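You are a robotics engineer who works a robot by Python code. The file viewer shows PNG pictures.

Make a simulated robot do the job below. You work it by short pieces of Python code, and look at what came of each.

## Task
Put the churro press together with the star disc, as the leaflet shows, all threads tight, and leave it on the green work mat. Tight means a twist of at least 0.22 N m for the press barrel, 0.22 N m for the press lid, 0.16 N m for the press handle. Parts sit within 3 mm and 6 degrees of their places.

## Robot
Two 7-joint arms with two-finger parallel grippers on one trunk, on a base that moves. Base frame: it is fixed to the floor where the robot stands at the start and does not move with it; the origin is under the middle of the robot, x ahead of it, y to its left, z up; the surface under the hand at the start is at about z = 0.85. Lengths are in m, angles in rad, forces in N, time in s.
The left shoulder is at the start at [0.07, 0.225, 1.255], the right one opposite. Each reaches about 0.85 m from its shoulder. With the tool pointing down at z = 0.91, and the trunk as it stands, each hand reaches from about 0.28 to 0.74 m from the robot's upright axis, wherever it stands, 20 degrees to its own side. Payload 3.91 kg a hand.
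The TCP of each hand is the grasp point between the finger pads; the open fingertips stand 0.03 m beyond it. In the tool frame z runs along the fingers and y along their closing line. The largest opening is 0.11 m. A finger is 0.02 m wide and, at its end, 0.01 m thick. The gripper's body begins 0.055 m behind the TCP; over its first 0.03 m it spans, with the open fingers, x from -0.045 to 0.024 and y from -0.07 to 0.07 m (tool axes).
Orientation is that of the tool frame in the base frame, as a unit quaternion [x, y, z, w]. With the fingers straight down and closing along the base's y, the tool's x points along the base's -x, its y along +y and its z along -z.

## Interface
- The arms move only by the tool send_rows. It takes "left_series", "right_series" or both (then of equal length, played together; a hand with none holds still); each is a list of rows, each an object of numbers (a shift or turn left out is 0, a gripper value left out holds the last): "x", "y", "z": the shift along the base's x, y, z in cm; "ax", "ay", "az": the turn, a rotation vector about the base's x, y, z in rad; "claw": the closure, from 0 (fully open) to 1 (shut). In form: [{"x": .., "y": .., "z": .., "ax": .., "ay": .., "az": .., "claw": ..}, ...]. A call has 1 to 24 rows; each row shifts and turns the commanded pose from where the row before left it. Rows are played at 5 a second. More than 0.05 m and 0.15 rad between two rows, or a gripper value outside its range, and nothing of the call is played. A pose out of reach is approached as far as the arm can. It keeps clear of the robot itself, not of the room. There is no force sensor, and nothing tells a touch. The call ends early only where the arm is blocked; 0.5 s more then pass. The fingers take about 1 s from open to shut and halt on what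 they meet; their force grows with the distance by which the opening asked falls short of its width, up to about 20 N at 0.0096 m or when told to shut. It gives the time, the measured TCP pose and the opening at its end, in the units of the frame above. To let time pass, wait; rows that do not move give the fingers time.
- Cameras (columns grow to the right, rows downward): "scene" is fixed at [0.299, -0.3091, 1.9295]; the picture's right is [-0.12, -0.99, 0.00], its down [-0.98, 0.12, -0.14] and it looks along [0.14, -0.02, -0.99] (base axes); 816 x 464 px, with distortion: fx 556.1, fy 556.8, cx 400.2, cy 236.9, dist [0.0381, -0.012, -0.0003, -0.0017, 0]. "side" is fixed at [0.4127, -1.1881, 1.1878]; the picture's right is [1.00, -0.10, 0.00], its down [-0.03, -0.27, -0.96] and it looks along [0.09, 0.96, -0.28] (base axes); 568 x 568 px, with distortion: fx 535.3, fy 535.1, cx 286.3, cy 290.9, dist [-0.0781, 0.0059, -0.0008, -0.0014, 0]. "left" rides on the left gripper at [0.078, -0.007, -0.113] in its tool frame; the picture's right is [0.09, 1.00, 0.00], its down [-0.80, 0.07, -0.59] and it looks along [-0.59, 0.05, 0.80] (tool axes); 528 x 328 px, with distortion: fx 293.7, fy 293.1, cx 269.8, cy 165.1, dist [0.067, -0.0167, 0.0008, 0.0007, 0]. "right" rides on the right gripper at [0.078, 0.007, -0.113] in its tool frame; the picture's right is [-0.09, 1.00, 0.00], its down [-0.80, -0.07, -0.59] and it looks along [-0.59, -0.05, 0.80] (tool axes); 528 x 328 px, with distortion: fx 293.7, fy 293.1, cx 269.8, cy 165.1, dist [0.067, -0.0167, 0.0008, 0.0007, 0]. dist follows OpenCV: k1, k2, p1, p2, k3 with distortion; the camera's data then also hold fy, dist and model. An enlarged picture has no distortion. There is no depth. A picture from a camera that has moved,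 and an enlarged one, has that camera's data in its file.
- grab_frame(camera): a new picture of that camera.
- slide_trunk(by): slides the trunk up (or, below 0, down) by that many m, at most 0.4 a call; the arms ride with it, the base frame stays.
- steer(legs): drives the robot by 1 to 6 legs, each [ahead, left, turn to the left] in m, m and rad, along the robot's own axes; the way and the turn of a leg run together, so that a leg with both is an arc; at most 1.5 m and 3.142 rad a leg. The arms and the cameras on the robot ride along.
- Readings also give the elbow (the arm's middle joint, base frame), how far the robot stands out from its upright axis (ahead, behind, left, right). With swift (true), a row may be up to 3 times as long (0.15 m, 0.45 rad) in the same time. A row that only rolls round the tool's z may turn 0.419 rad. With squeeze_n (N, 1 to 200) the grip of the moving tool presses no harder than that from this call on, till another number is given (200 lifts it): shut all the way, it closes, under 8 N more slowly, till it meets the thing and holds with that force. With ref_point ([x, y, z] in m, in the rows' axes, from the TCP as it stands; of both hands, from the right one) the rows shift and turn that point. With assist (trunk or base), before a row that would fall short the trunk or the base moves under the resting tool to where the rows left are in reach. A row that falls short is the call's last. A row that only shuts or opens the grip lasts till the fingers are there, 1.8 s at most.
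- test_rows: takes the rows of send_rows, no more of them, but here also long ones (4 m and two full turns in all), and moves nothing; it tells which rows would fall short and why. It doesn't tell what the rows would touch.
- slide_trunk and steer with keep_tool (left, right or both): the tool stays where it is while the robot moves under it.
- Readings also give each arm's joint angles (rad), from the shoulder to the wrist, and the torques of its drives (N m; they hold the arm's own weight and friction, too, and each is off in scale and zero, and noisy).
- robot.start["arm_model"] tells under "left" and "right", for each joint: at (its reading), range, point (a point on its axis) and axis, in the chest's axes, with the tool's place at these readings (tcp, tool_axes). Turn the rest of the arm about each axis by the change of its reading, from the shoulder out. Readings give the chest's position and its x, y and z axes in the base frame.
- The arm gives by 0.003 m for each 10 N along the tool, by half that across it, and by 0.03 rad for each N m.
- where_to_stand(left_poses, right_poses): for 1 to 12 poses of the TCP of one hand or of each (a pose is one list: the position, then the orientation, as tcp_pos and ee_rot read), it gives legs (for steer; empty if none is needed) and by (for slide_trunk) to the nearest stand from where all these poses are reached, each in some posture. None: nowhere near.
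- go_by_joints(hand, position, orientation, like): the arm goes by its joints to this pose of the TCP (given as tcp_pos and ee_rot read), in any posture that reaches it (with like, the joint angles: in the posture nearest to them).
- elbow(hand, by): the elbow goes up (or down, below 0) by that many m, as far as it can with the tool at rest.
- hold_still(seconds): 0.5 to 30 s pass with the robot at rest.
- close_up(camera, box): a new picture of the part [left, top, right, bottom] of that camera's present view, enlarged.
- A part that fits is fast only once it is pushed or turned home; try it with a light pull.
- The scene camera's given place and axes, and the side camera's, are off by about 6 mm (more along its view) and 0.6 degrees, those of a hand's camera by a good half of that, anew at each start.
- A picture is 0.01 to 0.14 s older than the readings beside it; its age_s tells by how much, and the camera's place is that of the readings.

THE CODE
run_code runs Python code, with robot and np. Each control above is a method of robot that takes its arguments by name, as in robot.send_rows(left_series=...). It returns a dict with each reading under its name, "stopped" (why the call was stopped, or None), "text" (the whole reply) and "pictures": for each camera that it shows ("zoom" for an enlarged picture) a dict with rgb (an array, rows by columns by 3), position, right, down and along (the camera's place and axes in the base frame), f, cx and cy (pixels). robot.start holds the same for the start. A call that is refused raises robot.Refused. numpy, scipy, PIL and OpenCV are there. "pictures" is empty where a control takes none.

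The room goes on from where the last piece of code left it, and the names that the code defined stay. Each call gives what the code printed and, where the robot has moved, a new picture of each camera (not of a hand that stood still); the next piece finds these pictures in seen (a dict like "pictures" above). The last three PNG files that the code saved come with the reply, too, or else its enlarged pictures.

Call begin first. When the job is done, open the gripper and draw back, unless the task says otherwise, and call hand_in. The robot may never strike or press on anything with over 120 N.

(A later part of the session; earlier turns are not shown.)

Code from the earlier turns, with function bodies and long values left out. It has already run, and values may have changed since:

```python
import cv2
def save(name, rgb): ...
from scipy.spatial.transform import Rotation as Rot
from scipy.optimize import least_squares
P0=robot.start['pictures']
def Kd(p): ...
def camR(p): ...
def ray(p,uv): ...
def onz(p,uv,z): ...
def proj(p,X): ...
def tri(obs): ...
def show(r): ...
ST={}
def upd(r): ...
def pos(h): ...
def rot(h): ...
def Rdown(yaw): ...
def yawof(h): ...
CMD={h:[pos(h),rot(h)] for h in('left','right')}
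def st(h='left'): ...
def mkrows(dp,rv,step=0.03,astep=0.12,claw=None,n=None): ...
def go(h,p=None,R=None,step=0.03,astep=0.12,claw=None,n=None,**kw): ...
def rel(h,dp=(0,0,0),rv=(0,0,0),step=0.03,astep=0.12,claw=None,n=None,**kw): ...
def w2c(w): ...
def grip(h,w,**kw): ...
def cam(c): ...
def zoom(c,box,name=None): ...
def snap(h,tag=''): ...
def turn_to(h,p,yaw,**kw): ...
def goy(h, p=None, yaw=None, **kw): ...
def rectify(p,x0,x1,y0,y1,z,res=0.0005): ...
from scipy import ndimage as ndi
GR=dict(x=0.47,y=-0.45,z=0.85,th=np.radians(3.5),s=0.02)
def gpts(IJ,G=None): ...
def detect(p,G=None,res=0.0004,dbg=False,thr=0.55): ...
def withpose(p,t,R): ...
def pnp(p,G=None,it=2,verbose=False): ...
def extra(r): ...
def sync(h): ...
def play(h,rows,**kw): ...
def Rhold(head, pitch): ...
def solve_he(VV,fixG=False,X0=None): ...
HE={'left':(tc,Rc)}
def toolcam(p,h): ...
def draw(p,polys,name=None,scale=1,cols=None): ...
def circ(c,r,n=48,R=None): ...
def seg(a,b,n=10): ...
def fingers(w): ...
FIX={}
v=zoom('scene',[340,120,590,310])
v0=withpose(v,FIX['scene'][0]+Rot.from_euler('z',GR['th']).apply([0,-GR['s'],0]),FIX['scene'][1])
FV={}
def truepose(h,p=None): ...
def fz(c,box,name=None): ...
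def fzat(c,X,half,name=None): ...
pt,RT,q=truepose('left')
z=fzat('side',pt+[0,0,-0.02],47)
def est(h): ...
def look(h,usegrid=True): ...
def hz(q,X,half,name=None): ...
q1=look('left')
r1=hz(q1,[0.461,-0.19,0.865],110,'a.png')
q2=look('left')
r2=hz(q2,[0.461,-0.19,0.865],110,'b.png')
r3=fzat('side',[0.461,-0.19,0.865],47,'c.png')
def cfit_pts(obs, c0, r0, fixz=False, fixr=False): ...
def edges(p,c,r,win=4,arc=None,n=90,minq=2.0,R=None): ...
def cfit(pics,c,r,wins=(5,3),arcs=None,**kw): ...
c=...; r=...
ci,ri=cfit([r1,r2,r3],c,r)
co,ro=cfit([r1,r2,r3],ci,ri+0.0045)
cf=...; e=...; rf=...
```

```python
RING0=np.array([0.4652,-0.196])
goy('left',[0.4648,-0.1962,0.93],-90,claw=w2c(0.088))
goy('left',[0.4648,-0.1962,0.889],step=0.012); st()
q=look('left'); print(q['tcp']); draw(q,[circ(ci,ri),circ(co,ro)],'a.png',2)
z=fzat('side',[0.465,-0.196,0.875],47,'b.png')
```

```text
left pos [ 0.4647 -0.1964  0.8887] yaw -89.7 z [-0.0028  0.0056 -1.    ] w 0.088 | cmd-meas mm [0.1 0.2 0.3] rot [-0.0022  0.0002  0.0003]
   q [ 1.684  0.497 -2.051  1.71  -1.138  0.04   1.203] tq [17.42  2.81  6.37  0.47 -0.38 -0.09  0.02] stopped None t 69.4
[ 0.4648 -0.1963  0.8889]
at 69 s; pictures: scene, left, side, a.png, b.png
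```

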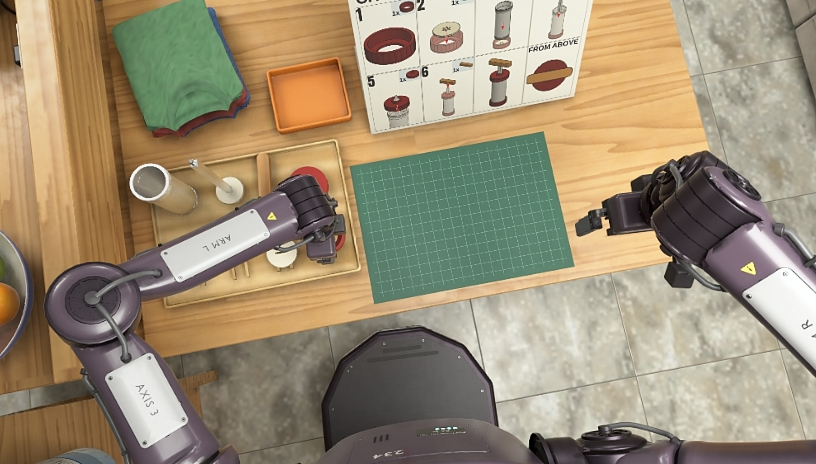

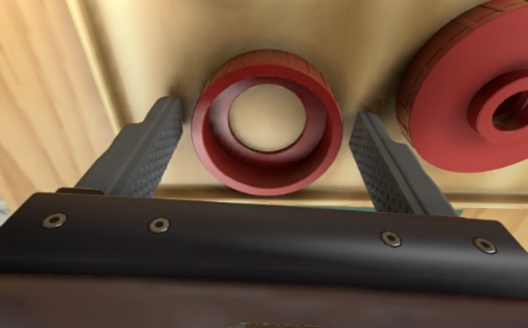

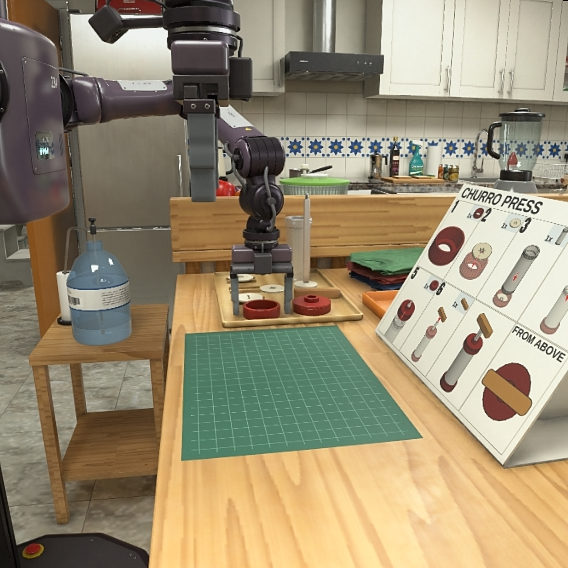

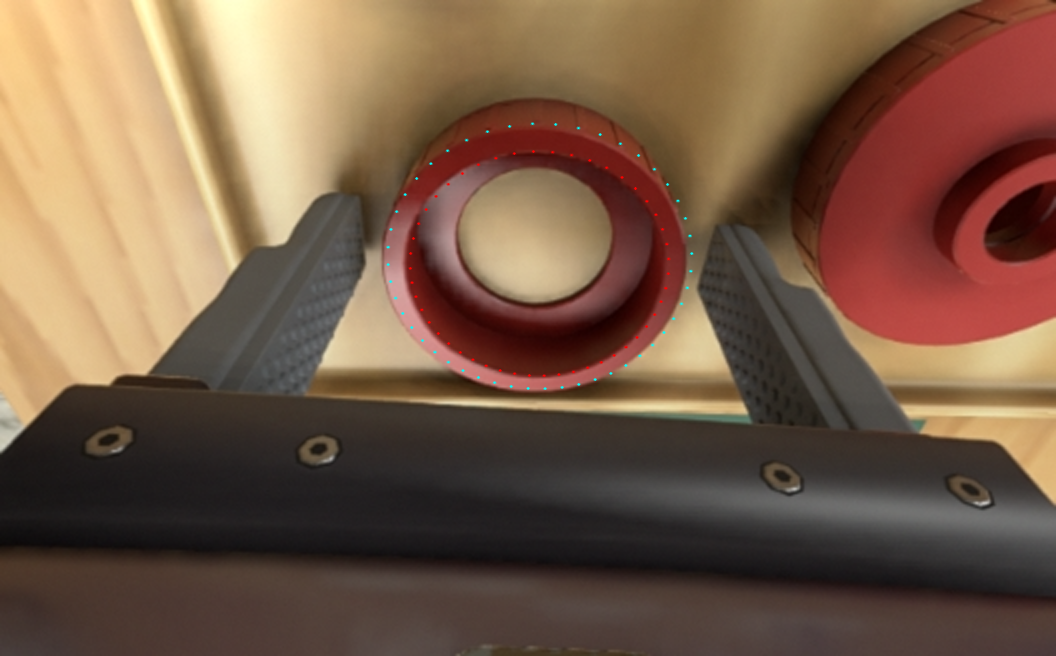

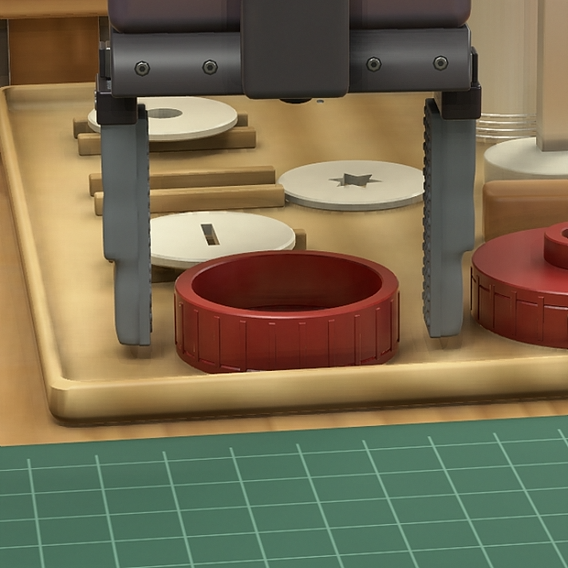

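```python
grip('left',0.0,squeeze_n=12); st()
goy('left',[0.4648,-0.1962,0.93],step=0.015)
PX=np.array([0.46,-0.345])
goy('left',[PX[0],PX[1],0.93]); goy('left',[PX[0],PX[1],0.889],step=0.015); st()
q=look('left'); print(q['tcp'])
z=fzat('side',[PX[0],PX[1],0.865],47)
draw(z,[circ([PX[0],PX[1],0.8503],0.036),circ([PX[0],PX[1],0.876],0.036)],'b.png',2);
```

```text
left pos [ 0.4639 -0.1952  0.8902] yaw -89.5 z [-0.0028 -0.     -1.    ] w 0.0712 | cmd-meas mm [ 0.9 -1.  -1.2] rot [ 0.0035  0.0002 -0.0025]
   q [ 1.684  0.503 -2.049  1.714 -1.138  0.04   1.201] tq [15.34  1.39  6.56 -0.41 -0.34 -0.06  0.05] stopped None t 70.6
left pos [ 0.4587 -0.3445  0.8892] yaw -89.5 z [-0.      0.0028 -1.    ] w 0.0712 | cmd-meas mm [ 1.3 -0.5 -0.2] rot [ 0.0007  0.003  -0.0025]
   q [ 1.623  0.068 -1.981  1.447 -1.173  0.099  1.395] tq [18.1   2.98  6.39 -0.36 -0.29 -0.02  0.06] stopped None t 74.2
grid (38, 38) true-est [ 0.9176 -0.0706 -0.9197] rot [-1.9889  1.1323  0.0769]
[ 0.4603 -0.3448  0.8882]
at 74 s; pictures: scene, left, side, b.png
```

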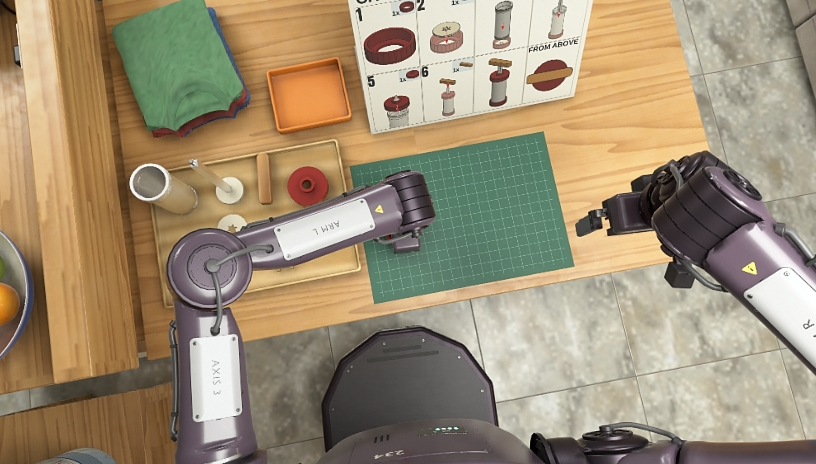

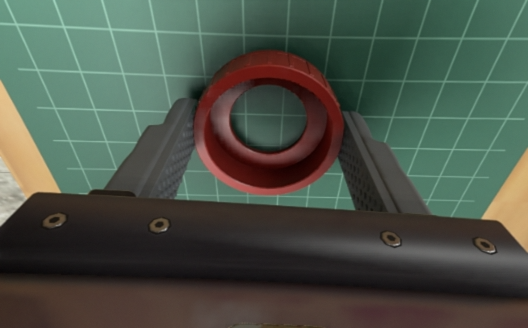

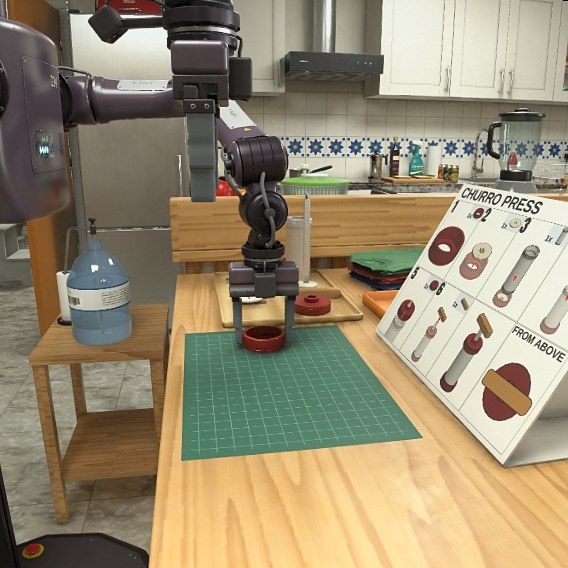

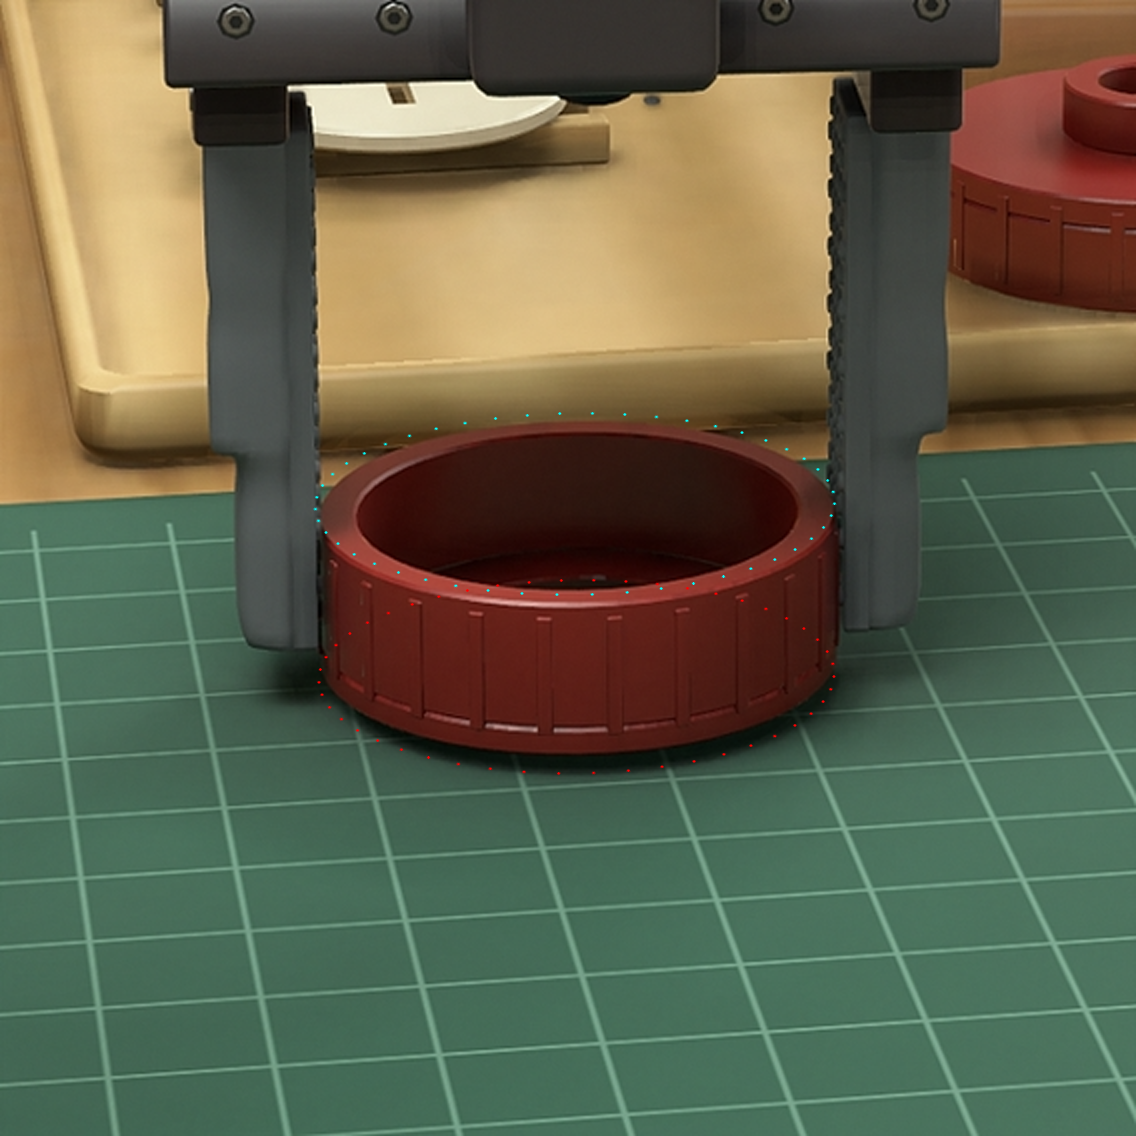

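```python
rel('left',[0,0,-0.0035],n=2); st(); q=look('left'); print(q['tcp'])
z=fzat('side',[PX[0],PX[1],0.865],47)
draw(z,[circ([PX[0],PX[1],0.8503],0.036),circ([PX[0],PX[1],0.8723],0.036)],'b.png',1);
grip('left',0.088)
goy('left',[PX[0],PX[1],0.93],step=0.02); st()
q1=look('left'); r1=hz(q1,[PX[0],PX[1],0.865],110); r3=fzat('side',[PX[0],PX[1],0.865],47)
ci,ri=cfit([r1,r3],np.array([PX[0],PX[1],0.8723]),0.0308)
co,ro=cfit([r1,r3],ci,0.036)
draw(r1,[circ(ci,ri),circ(co,ro)],'a.png',2);
```

```text
left pos [ 0.4605 -0.3447  0.8855] yaw -89.5 z [-0.      0.0028 -1.    ] w 0.0712 | cmd-meas mm [-0.5 -0.3  0. ] rot [ 0.0007  0.003  -0.0025]
   q [ 1.618  0.066 -1.984  1.442 -1.169  0.098  1.391] tq [15.54  2.63  6.49 -0.41 -0.26  0.18 -0.03] stopped None t 74.8
grid (37, 37) true-est [ 0.233   0.4248 -0.0954] rot [-1.5299  0.2364 -0.2723]
[ 0.4605 -0.3444  0.8854]
left pos [ 0.4588 -0.3452  0.9292] yaw -89.5 z [-0.0028 -0.     -1.    ] w 0.0879 | cmd-meas mm [1.2 0.2 0.8] rot [ 0.0035  0.0002 -0.0025]
   q [ 1.689  0.094 -1.918  1.501 -1.243  0.141  1.414] tq [16.46  2.16  6.22 -0.86 -0.39  0.12  0.1 ] stopped None t 76.6
grid (58, 58) true-est [-0.1892  0.078  -0.437 ] rot [-1.0127  0.8397 -0.7028]
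circle [ 0.4599 -0.3454  0.8718] dia 0.0616 err 0.83 [90, 90]
circle [ 0.46   -0.3454  0.8716] dia 0.0719 err 0.28 [87, 86]
at 77 s; pictures: scene, left, side, b.png, a.png
```

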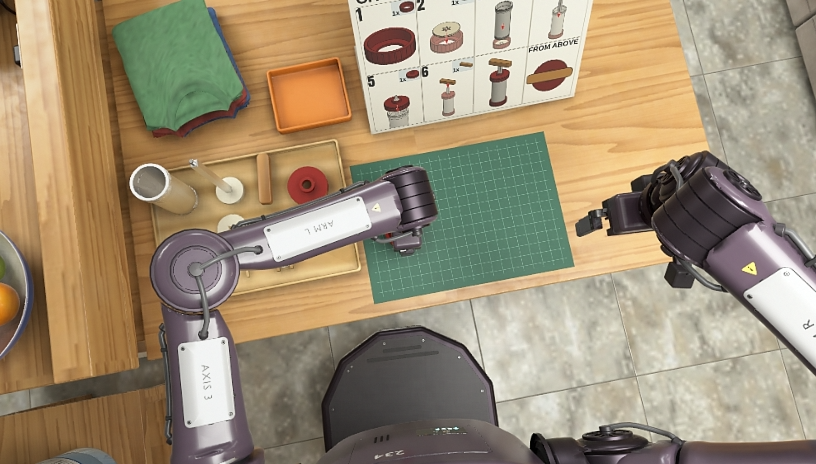

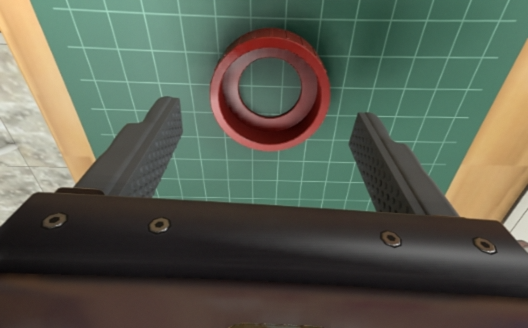

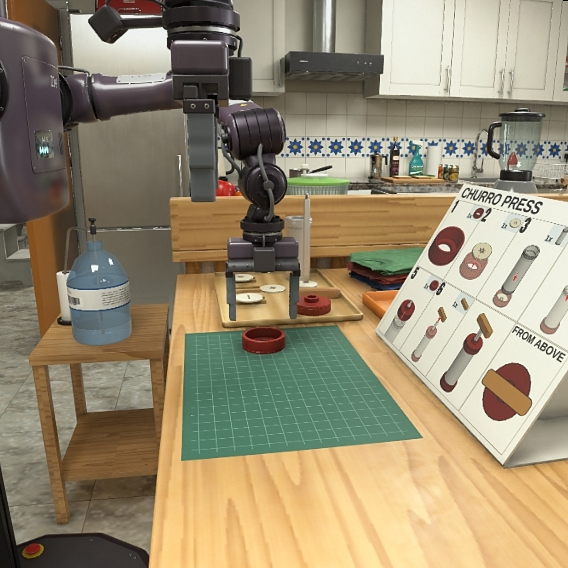

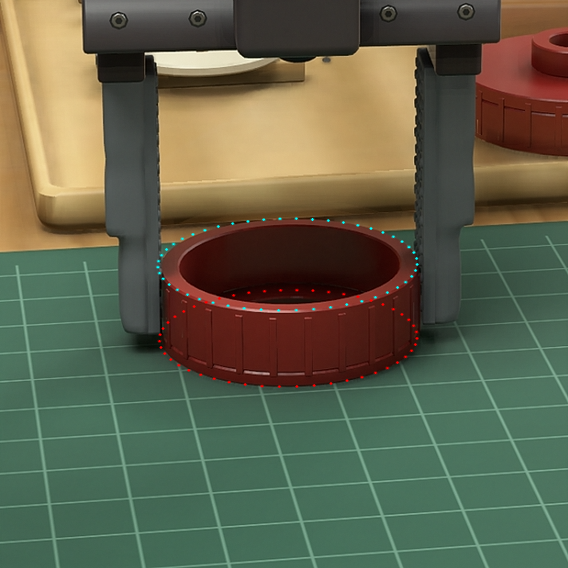

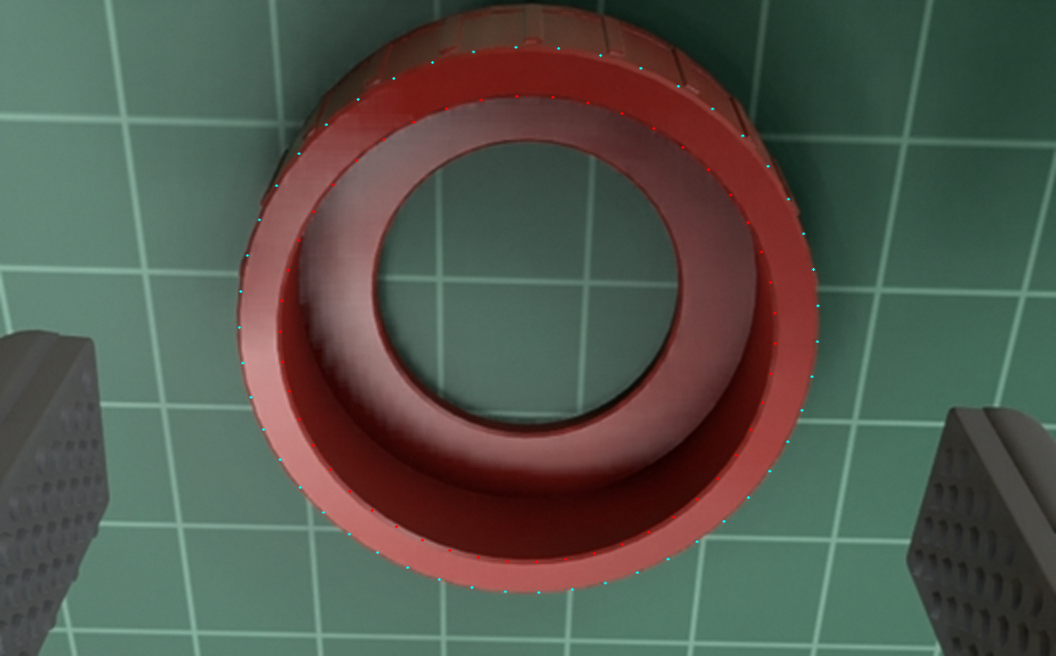

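```python
RING=np.array([0.460,-0.3454,0.872])
goy('left',[0.46,-0.345,0.98]); goy('left',[0.46,-0.18,0.98],-5,claw=w2c(0.075)); st()
goy('left',[0.48,-0.012,0.97],0); st()
q1=look('left',False); d1=hz(q1,[0.503,-0.012,0.857],80,'a.png'); d3=fzat('side',[0.503,-0.012,0.857],47,'b.png')
```

```text
left pos [ 0.4593 -0.1806  0.9797] yaw -4.6 z [-0.0041 -0.0018 -1.    ] w 0.0748 | cmd-meas mm [0.7 0.6 0.3] rot [-0.0009 -0.0003 -0.0012]
   q [ 1.866  0.604 -1.976  1.848 -1.278  0.171  2.707] tq [14.64  1.47  6.38 -0.91 -0.33 -0.01 -0.04] stopped None t 80.2
left pos [ 0.4802 -0.0119  0.9707] yaw 0.2 z [ 0.  0. -1.] w 0.0748 | cmd-meas mm [-0.2 -0.1 -0.7] rot [-0.003   0.0035  0.002 ]
   q [ 1.932  0.963 -2.122  1.749 -1.288  0.154  2.327] tq [13.77 -1.57  6.91 -0.54 -0.49  0.03  0.04] stopped None t 82.5
at 82 s; pictures: scene, left, side, a.png, b.png
```

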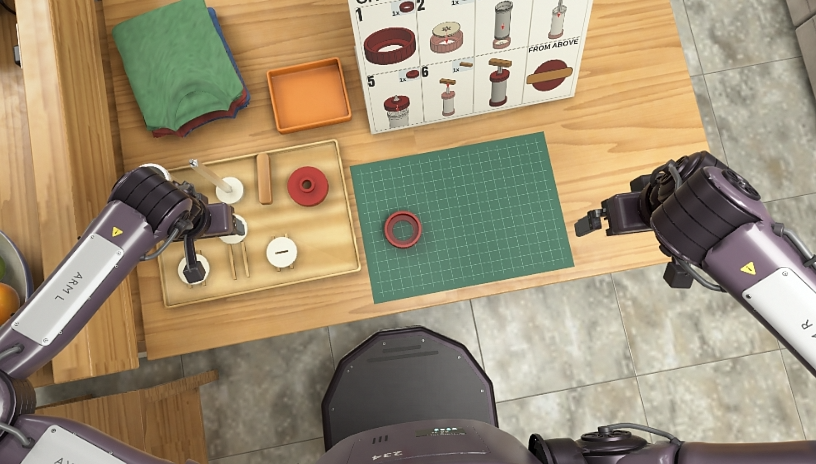

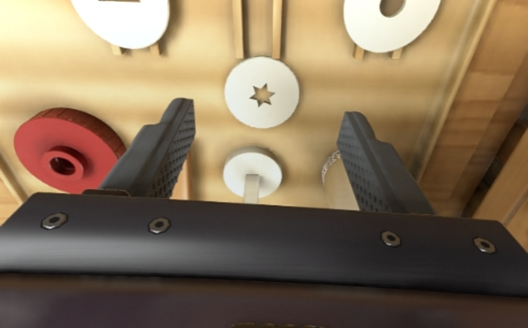

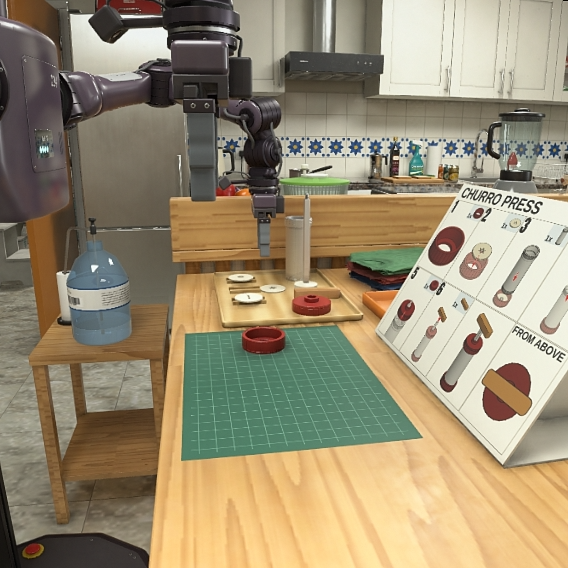

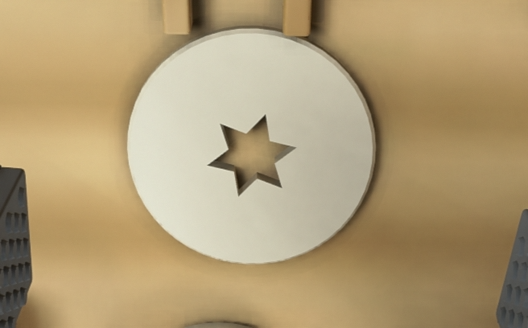

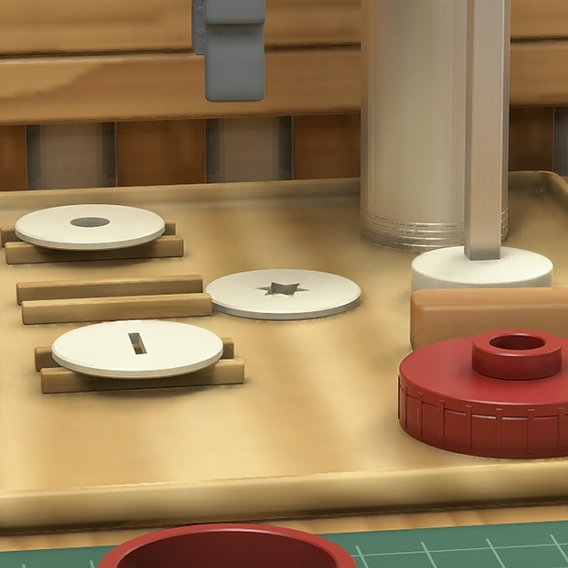

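```python
c,r,e=cfit_pts([(d1,[(127,147),(374,147),(252,264),(252,32),(170,238),(340,232)]),(d3,[(206,293),(361,291),(284,269),(284,313)])],[0.503,-0.012,0.857],0.029); print(c,r,e)
cd,rd=cfit([d1,d3],c,r,wins=(3,2))
print('star centre',tri([(d1,(252,155)),(d3,(283,289))]))
goy('left',[cd[0],cd[1],0.91],step=0.02); st()
q2=look('left',False); d2=hz(q2,cd,90); d3=fzat('side',[0.503,-0.012,0.867],47)
cd2,rd2=cfit([d2,d3],cd,rd,wins=(5,3,2))
draw(d2,[circ(cd2,rd2)],'a.png',2); draw(d3,[circ(cd2,rd2),q2['tcp']+q2['R'].apply(fingers(ST['left_width']))],'b.png',2);
z=fz('side',[200,130,360,290],'c.png')
```

```text
[ 0.5013 -0.0154  0.8574] 0.029685259190391843 0.337223389600084
circle [ 0.5011 -0.0156  0.8576] dia 0.0590 err 0.59 [53, 87]
star centre [ 0.5011 -0.0151  0.8577]
left pos [ 0.5007 -0.0151  0.9096] yaw 0.2 z [ 0.  0. -1.] w 0.0748 | cmd-meas mm [ 0.3638 -0.5259  0.4   ] rot [-0.003   0.0035  0.002 ]
   q [ 1.787  0.864 -2.157  1.606 -1.145  0.124  2.3  ] tq [16.27  1.05  6.17 -0.59 -0.37 -0.02  0.09] stopped None t 83.8
circle [ 0.5005 -0.0147  0.8573] dia 0.0592 err 0.68 [66, 74]
at 84 s; pictures: scene, left, side, a.png, b.png, c.png
```

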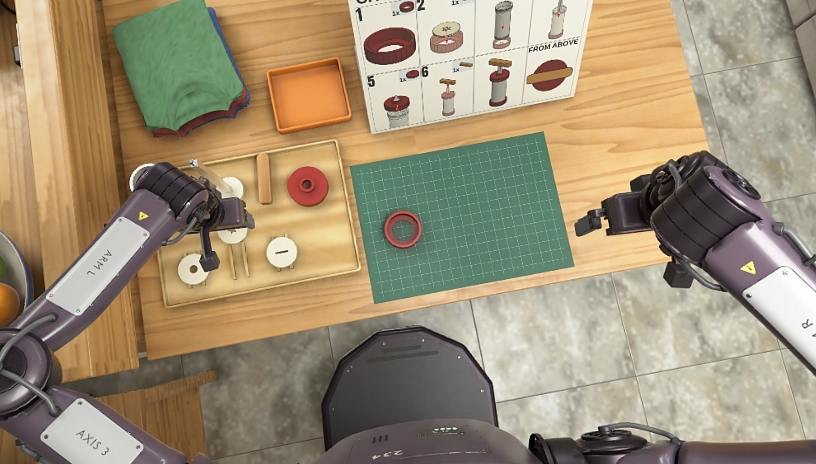

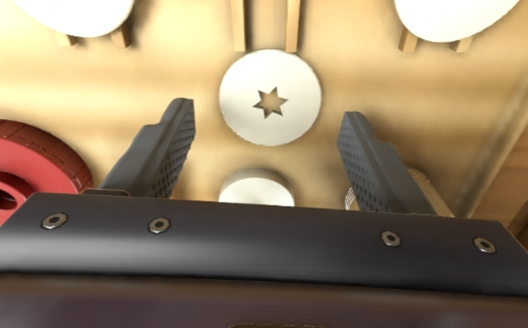

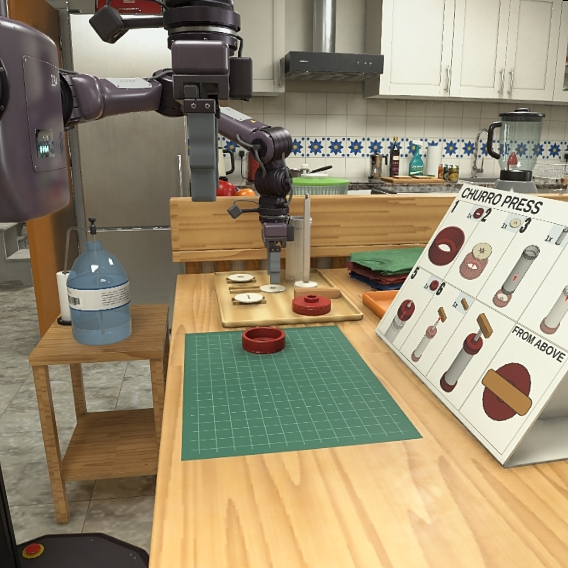

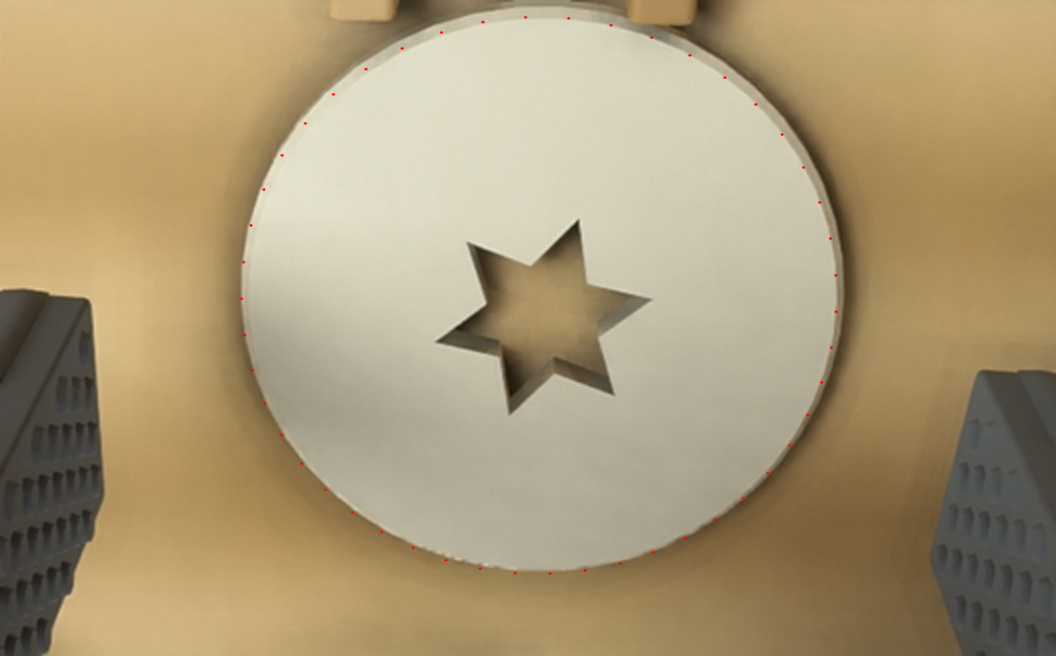

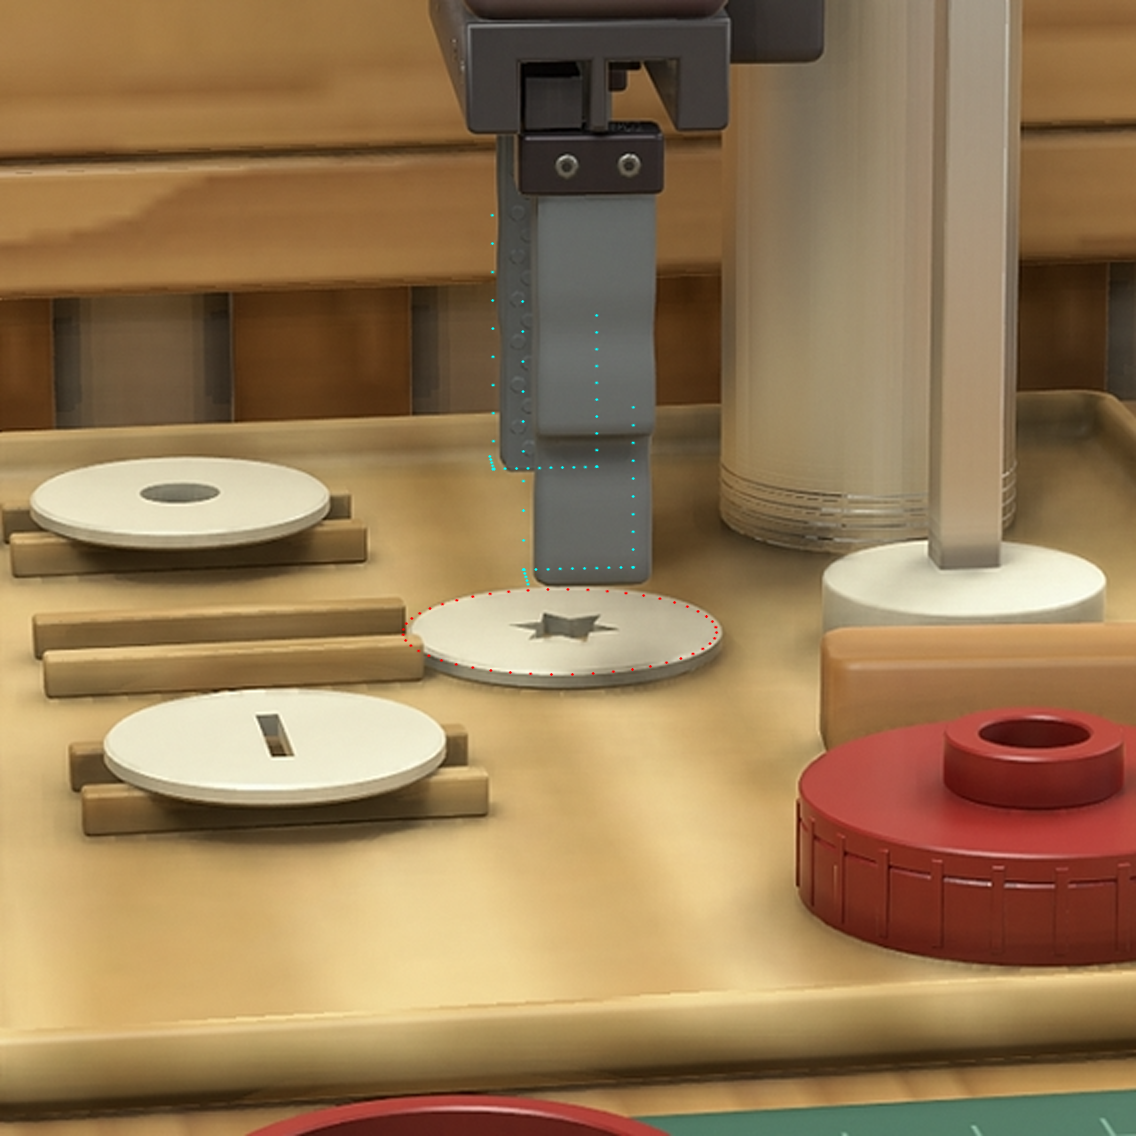

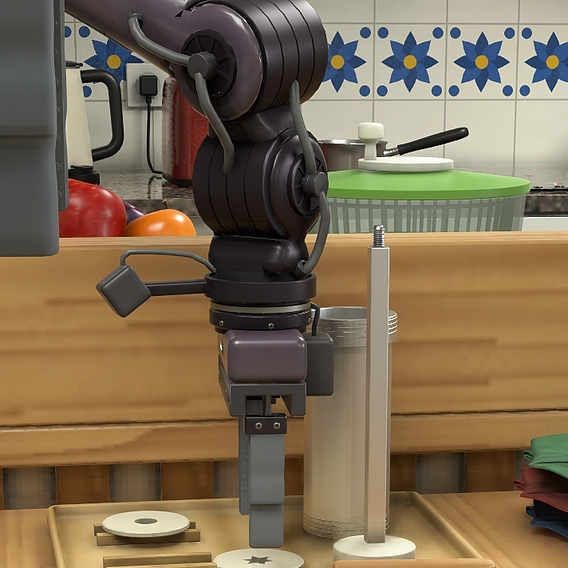

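```python
def gray(p): return cv2.cvtColor(np.asarray(p['rgb']).astype(np.uint8),cv2.COLOR_RGB2GRAY).astype(np.float32)
def track(p0,box,p1,rad=40):
    a=gray(p0); b=gray(p1); l,t,r,bt=box; T=a[t:bt,l:r]
    L=max(0,l-rad);Tt=max(0,t-rad); S=b[Tt:bt+rad,L:r+rad]
    m=cv2.matchTemplate(S,T,cv2.TM_CCOEFF_NORMED); i,j=np.unravel_index(m.argmax(),m.shape)
    def sub(a,b,c): return 0.5*(a-c)/(a-2*b+c)
    di=sub(*m[i-1:i+2,j]) if 0<i<m.shape[0]-1 else 0; dj=sub(*m[i,j-1:j+2]) if 0<j<m.shape[1]-1 else 0
    return np.array([L+j+dj-l,Tt+i+di-t]),m.max()
goy('left',[0.5002,-0.0148,0.889],step=0.01,claw=w2c(0.070)); st()
ref=fzat('side',[0.503,-0.012,0.875],47,'a.png')
u,v=proj(ref,[0.502,-0.062,0.889+0.05]); box=(int(u-35),int(v-22),int(u+35),int(v+22)); print(box)
sc=ref['f']/np.dot(np.array([0.502,-0.062,0.94])-ref['position'],ref['along'])/1000; print(sc)
for k in range(7):
    rel('left',[0,0,-0.001]); z=fzat('side',[0.503,-0.012,0.875],47)
    dd,m=track(ref,box,z); print('cmd %.4f'%CMD['left'][0][2],'read',pos('left'),'side mm',dd/sc,round(m,3),np.array(ST['left_joint torques'])[:4])
    if dd[1]/sc/0.97<k+1-1.3: break
save('b.png',z['rgb'])
```

```text
left pos [ 0.5016 -0.0154  0.8892] yaw 0.1 z [-0.006  0.002 -1.   ] w 0.0698 | cmd-meas mm [-1.4  0.6 -0.2] rot [-0.005  -0.0025  0.004 ]
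   q [ 1.74   0.853 -2.161  1.58  -1.108  0.106  2.292] tq [15.39  1.23  6.07 -0.5  -0.34  0.11  0.08] stopped None t 84.8
(258, 126, 328, 170)
2.804604006763458
cmd 0.8880 read [ 0.5002 -0.0143  0.8893] side mm [-0.0757  0.087 ] 0.933 [15.15  0.1   6.23 -0.97]
cmd 0.8870 read [ 0.4986 -0.0151  0.8872] side mm [-1.0658  2.0082] 0.921 [15.87  0.5   6.52 -0.61]
cmd 0.8860 read [ 0.4989 -0.0158  0.8854] side mm [-0.9671  2.8049] 0.956 [14.8   0.52  6.27 -0.93]
cmd 0.8850 read [ 0.4994 -0.015   0.8849] side mm [-0.8985  3.596 ] 0.941 [15.37  0.32  6.2  -0.84]
cmd 0.8840 read [ 0.4989 -0.0153  0.8842] side mm [-0.872   4.6231] 0.947 [15.27  0.73  6.53 -0.17]
cmd 0.8830 read [ 0.4989 -0.0154  0.8842] side mm [-0.8719  4.68  ] 0.938 [14.79  1.67  6.07 -0.92]
cmd 0.8820 read [ 0.4989 -0.0153  0.8841] side mm [-1.0263  4.6916] 0.954 [12.54 -0.3   5.26 -0.8 ]
at 88 s; pictures: scene, left, side, a.png, b.png
```

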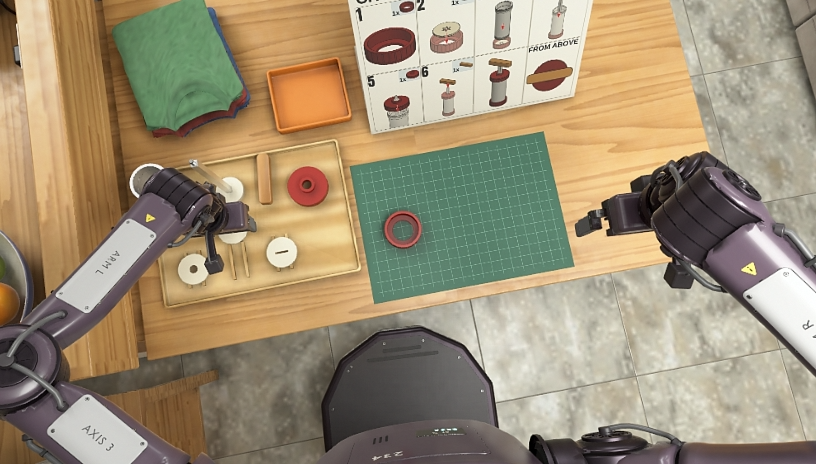

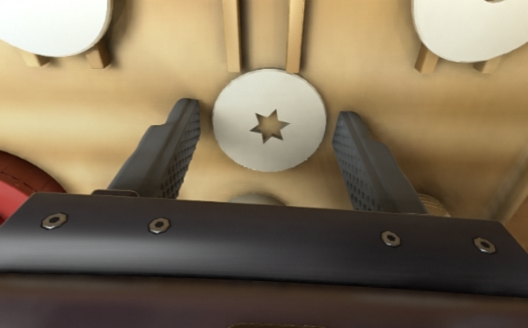

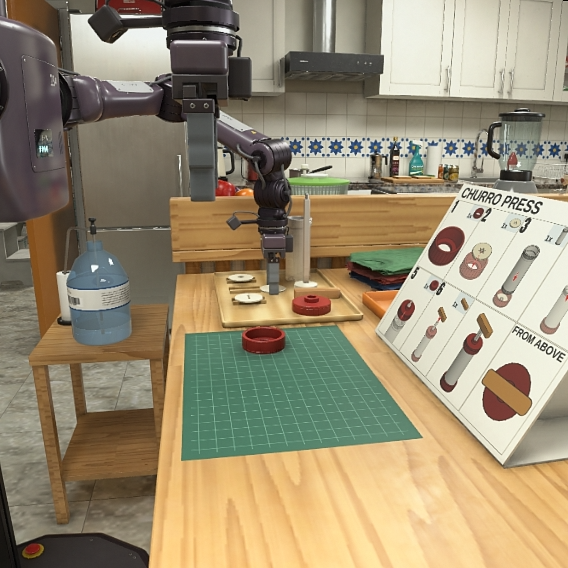

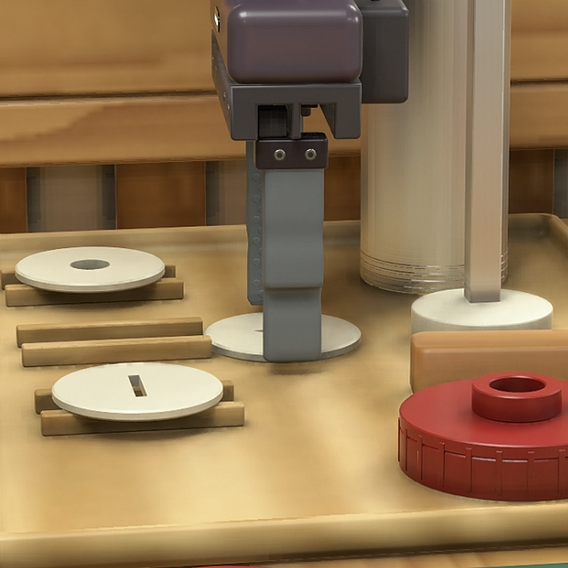

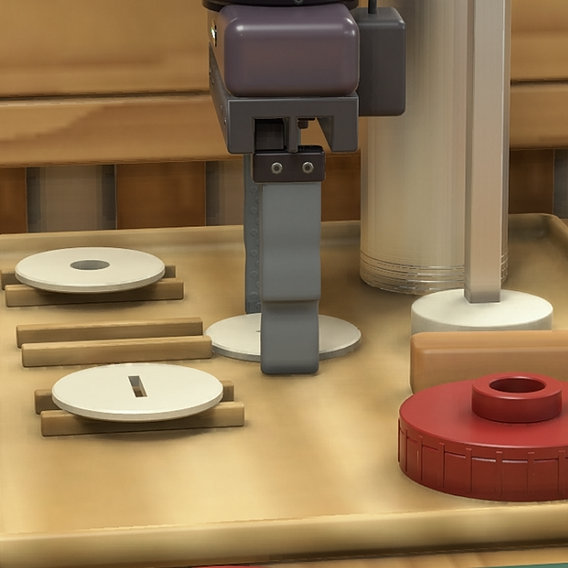

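```python
rel('left',[0,0,0.0026]); z=fzat('side',[0.503,-0.012,0.875],47)
dd,m=track(ref,box,z); print('cmd %.4f'%CMD['left'][0][2],'read',pos('left'),'side mm',dd/sc,round(m,3))
def tz(h,X,half):
    base=toolcam(P0[h],h); u,v=proj(base,X); H,W=base['rgb'].shape[:2]; hv=half*H/W
    u=np.clip(u,half,W-half); v=np.clip(v,hv,H-hv)
    return toolcam(zoom(h,[u-half,v-hv,u+half,v+hv]),h)
t1=tz('left',[0,0,0.027],95)
c,r=cfit([t1],np.array([0,0,0.0275]),0.0298,wins=(7,3),fixz=True,arcs=[lambda P:P[0]<0.012])
draw(t1,[circ(c,r),fingers(ST['left_width']),[c]],'a.png',2);
```

```text
cmd 0.8846 read [ 0.4992 -0.0154  0.8843] side mm [-0.5984  4.5803] 0.957
circle [-0.0012  0.0004  0.0275] dia 0.0592 err 0.37 [54]
at 88 s; pictures: scene, side, a.png
```

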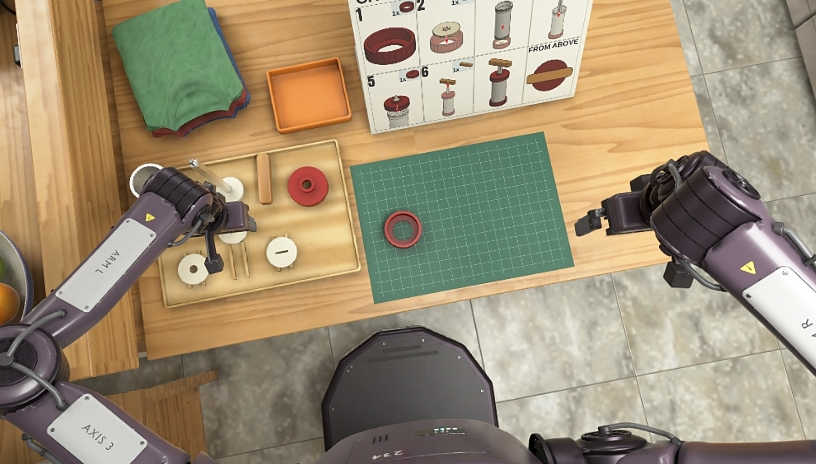

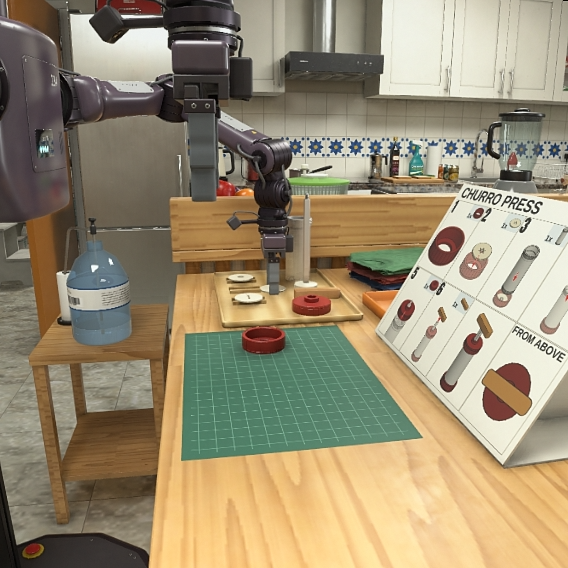

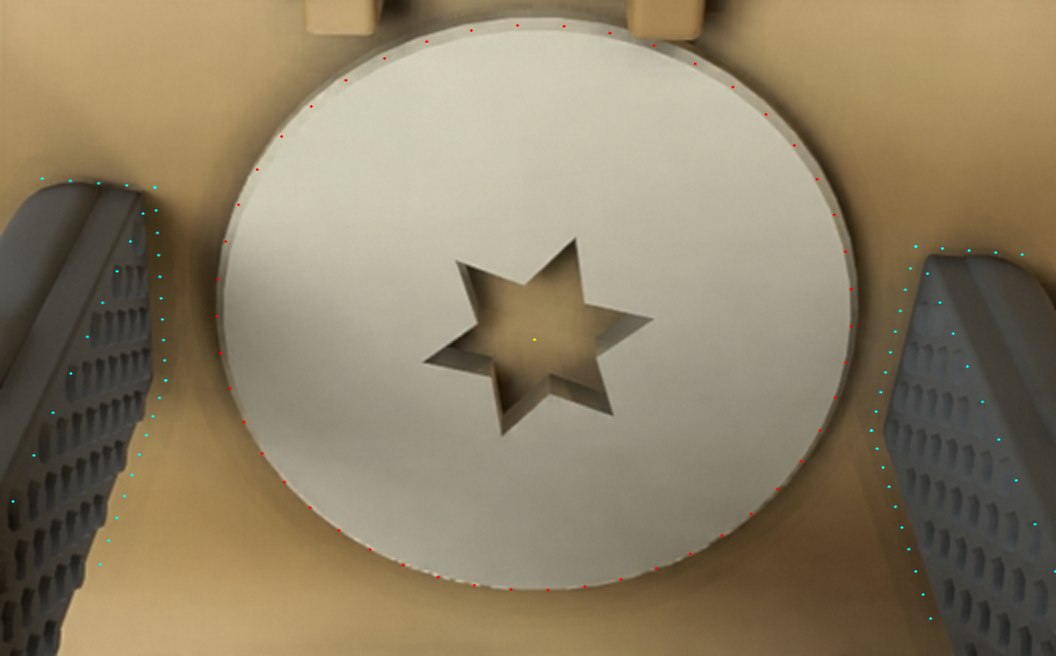

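```python
rel('left',[0.0005,0,0.0005]); z=fzat('side',[0.503,-0.012,0.875],47)
dd,m=track(ref,box,z); print('cmd %.4f'%CMD['left'][0][2],'read',pos('left'),'side mm',dd/sc,round(m,3))
grip('left',0.064); grip('left',0.0,squeeze_n=7.5); st()
z=fzat('side',[0.503,-0.012,0.875],47)
dd,m=track(ref,box,z); print('side mm',dd/sc,round(m,3))
t1=tz('left',[0,0,0.027],95)
rel('left',[0.001,0,0.003],n=2); rel('left',[0,0,0.015],n=3); st()
t2=tz('left',[0,0,0.027],95); save('a.png',np.vstack([t1['rgb'],t2['rgb']])); z=fzat('side',[0.503,-0.012,0.875],47,'b.png')
```

```text
cmd 0.8851 read [ 0.501  -0.0155  0.8841] side mm [0.4616 4.1256] 0.884
left pos [ 0.5001 -0.0147  0.8863] yaw 0.2 z [-0.002 -0.    -1.   ] w 0.057 | cmd-meas mm [ 0.6 -0.1 -1.2] rot [-0.003   0.0015  0.002 ]
   q [ 1.726  0.853 -2.157  1.573 -1.101  0.101  2.288] tq [15.61  0.01  6.23 -0.87 -0.42  0.06 -0.01] stopped None t 91.2
side mm [-0.2073  2.2079] 0.782
left pos [ 0.5005 -0.0163  0.9024] yaw 0.3 z [ 0.    -0.002 -1.   ] w 0.057 | cmd-meas mm [1.2 1.5 0.7] rot [-0.001   0.0035 -0.    ]
   q [ 1.78   0.864 -2.168  1.604 -1.127  0.12   2.3  ] tq [15.4   0.5   6.42 -0.65 -0.41  0.16 -0.02] stopped None t 93.1
at 93 s; pictures: scene, left, side, a.png, b.png
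```

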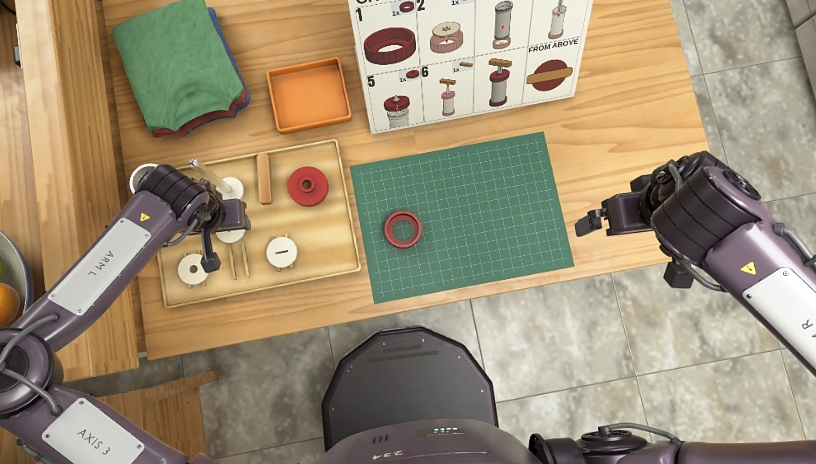

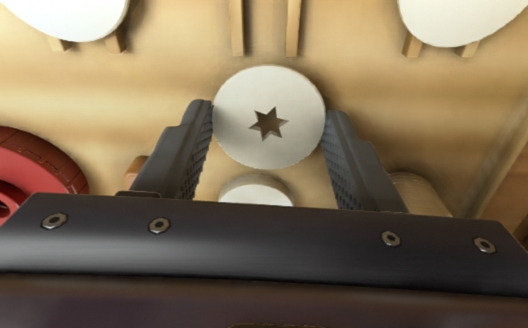

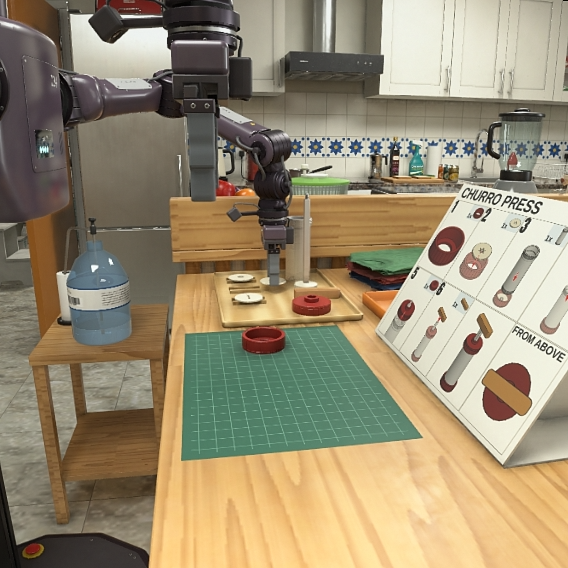

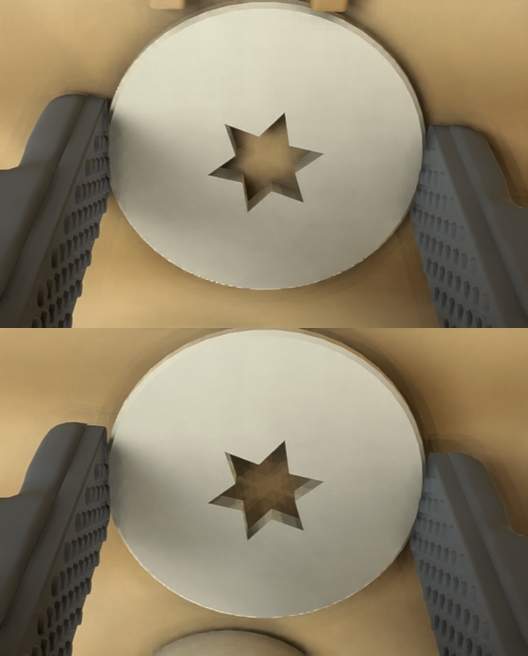

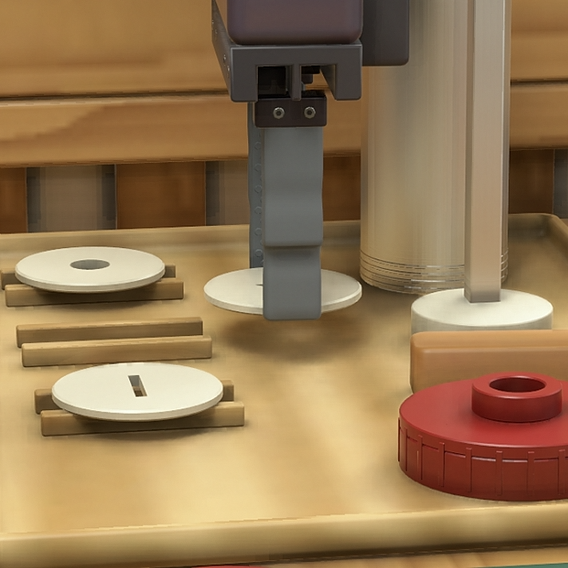

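```python
goy('left',[0.47,-0.04,0.94],step=0.015)
goy('left',[0.46,-0.17,0.94],step=0.025)
goy('left',[0.46,-0.3454,0.94],-90,step=0.02,astep=0.12)
goy('left',[0.46,-0.3454,0.912],step=0.01); st()
q=look('left'); print(q['tcp'],(q['R']*Rdown(-np.pi/2).inv()).as_rotvec())
h1=hz(q,[0.46,-0.3454,0.878],95,'a.png'); s1=fzat('side',[0.46,-0.3454,0.878],47)
draw(s1,[circ(q['tcp']+q['R'].apply([0.0005,0,0.028]),0.0298),circ(RING,0.0308)],'b.png',2);
```

```text
left pos [ 0.4587 -0.345   0.9104] yaw -89.5 z [-0.0056 -0.0029 -1.    ] w 0.057 | cmd-meas mm [ 1.3 -0.4  1.6] rot [ 0.0063 -0.0026 -0.0025]
   q [ 1.806  0.021 -2.131  1.525 -1.021  0.262  1.517] tq [16.99  3.69  5.81 -1.93 -0.32  0.   -0.08] stopped None t 101.5
grid (48, 48) true-est [-0.3281 -0.1229 -0.0683] rot [-2.5079  2.193   1.2376]
[ 0.459  -0.3453  0.9111] [-0.0022  0.0065  0.0085]
at 101 s; pictures: scene, left, side, a.png, b.png
```

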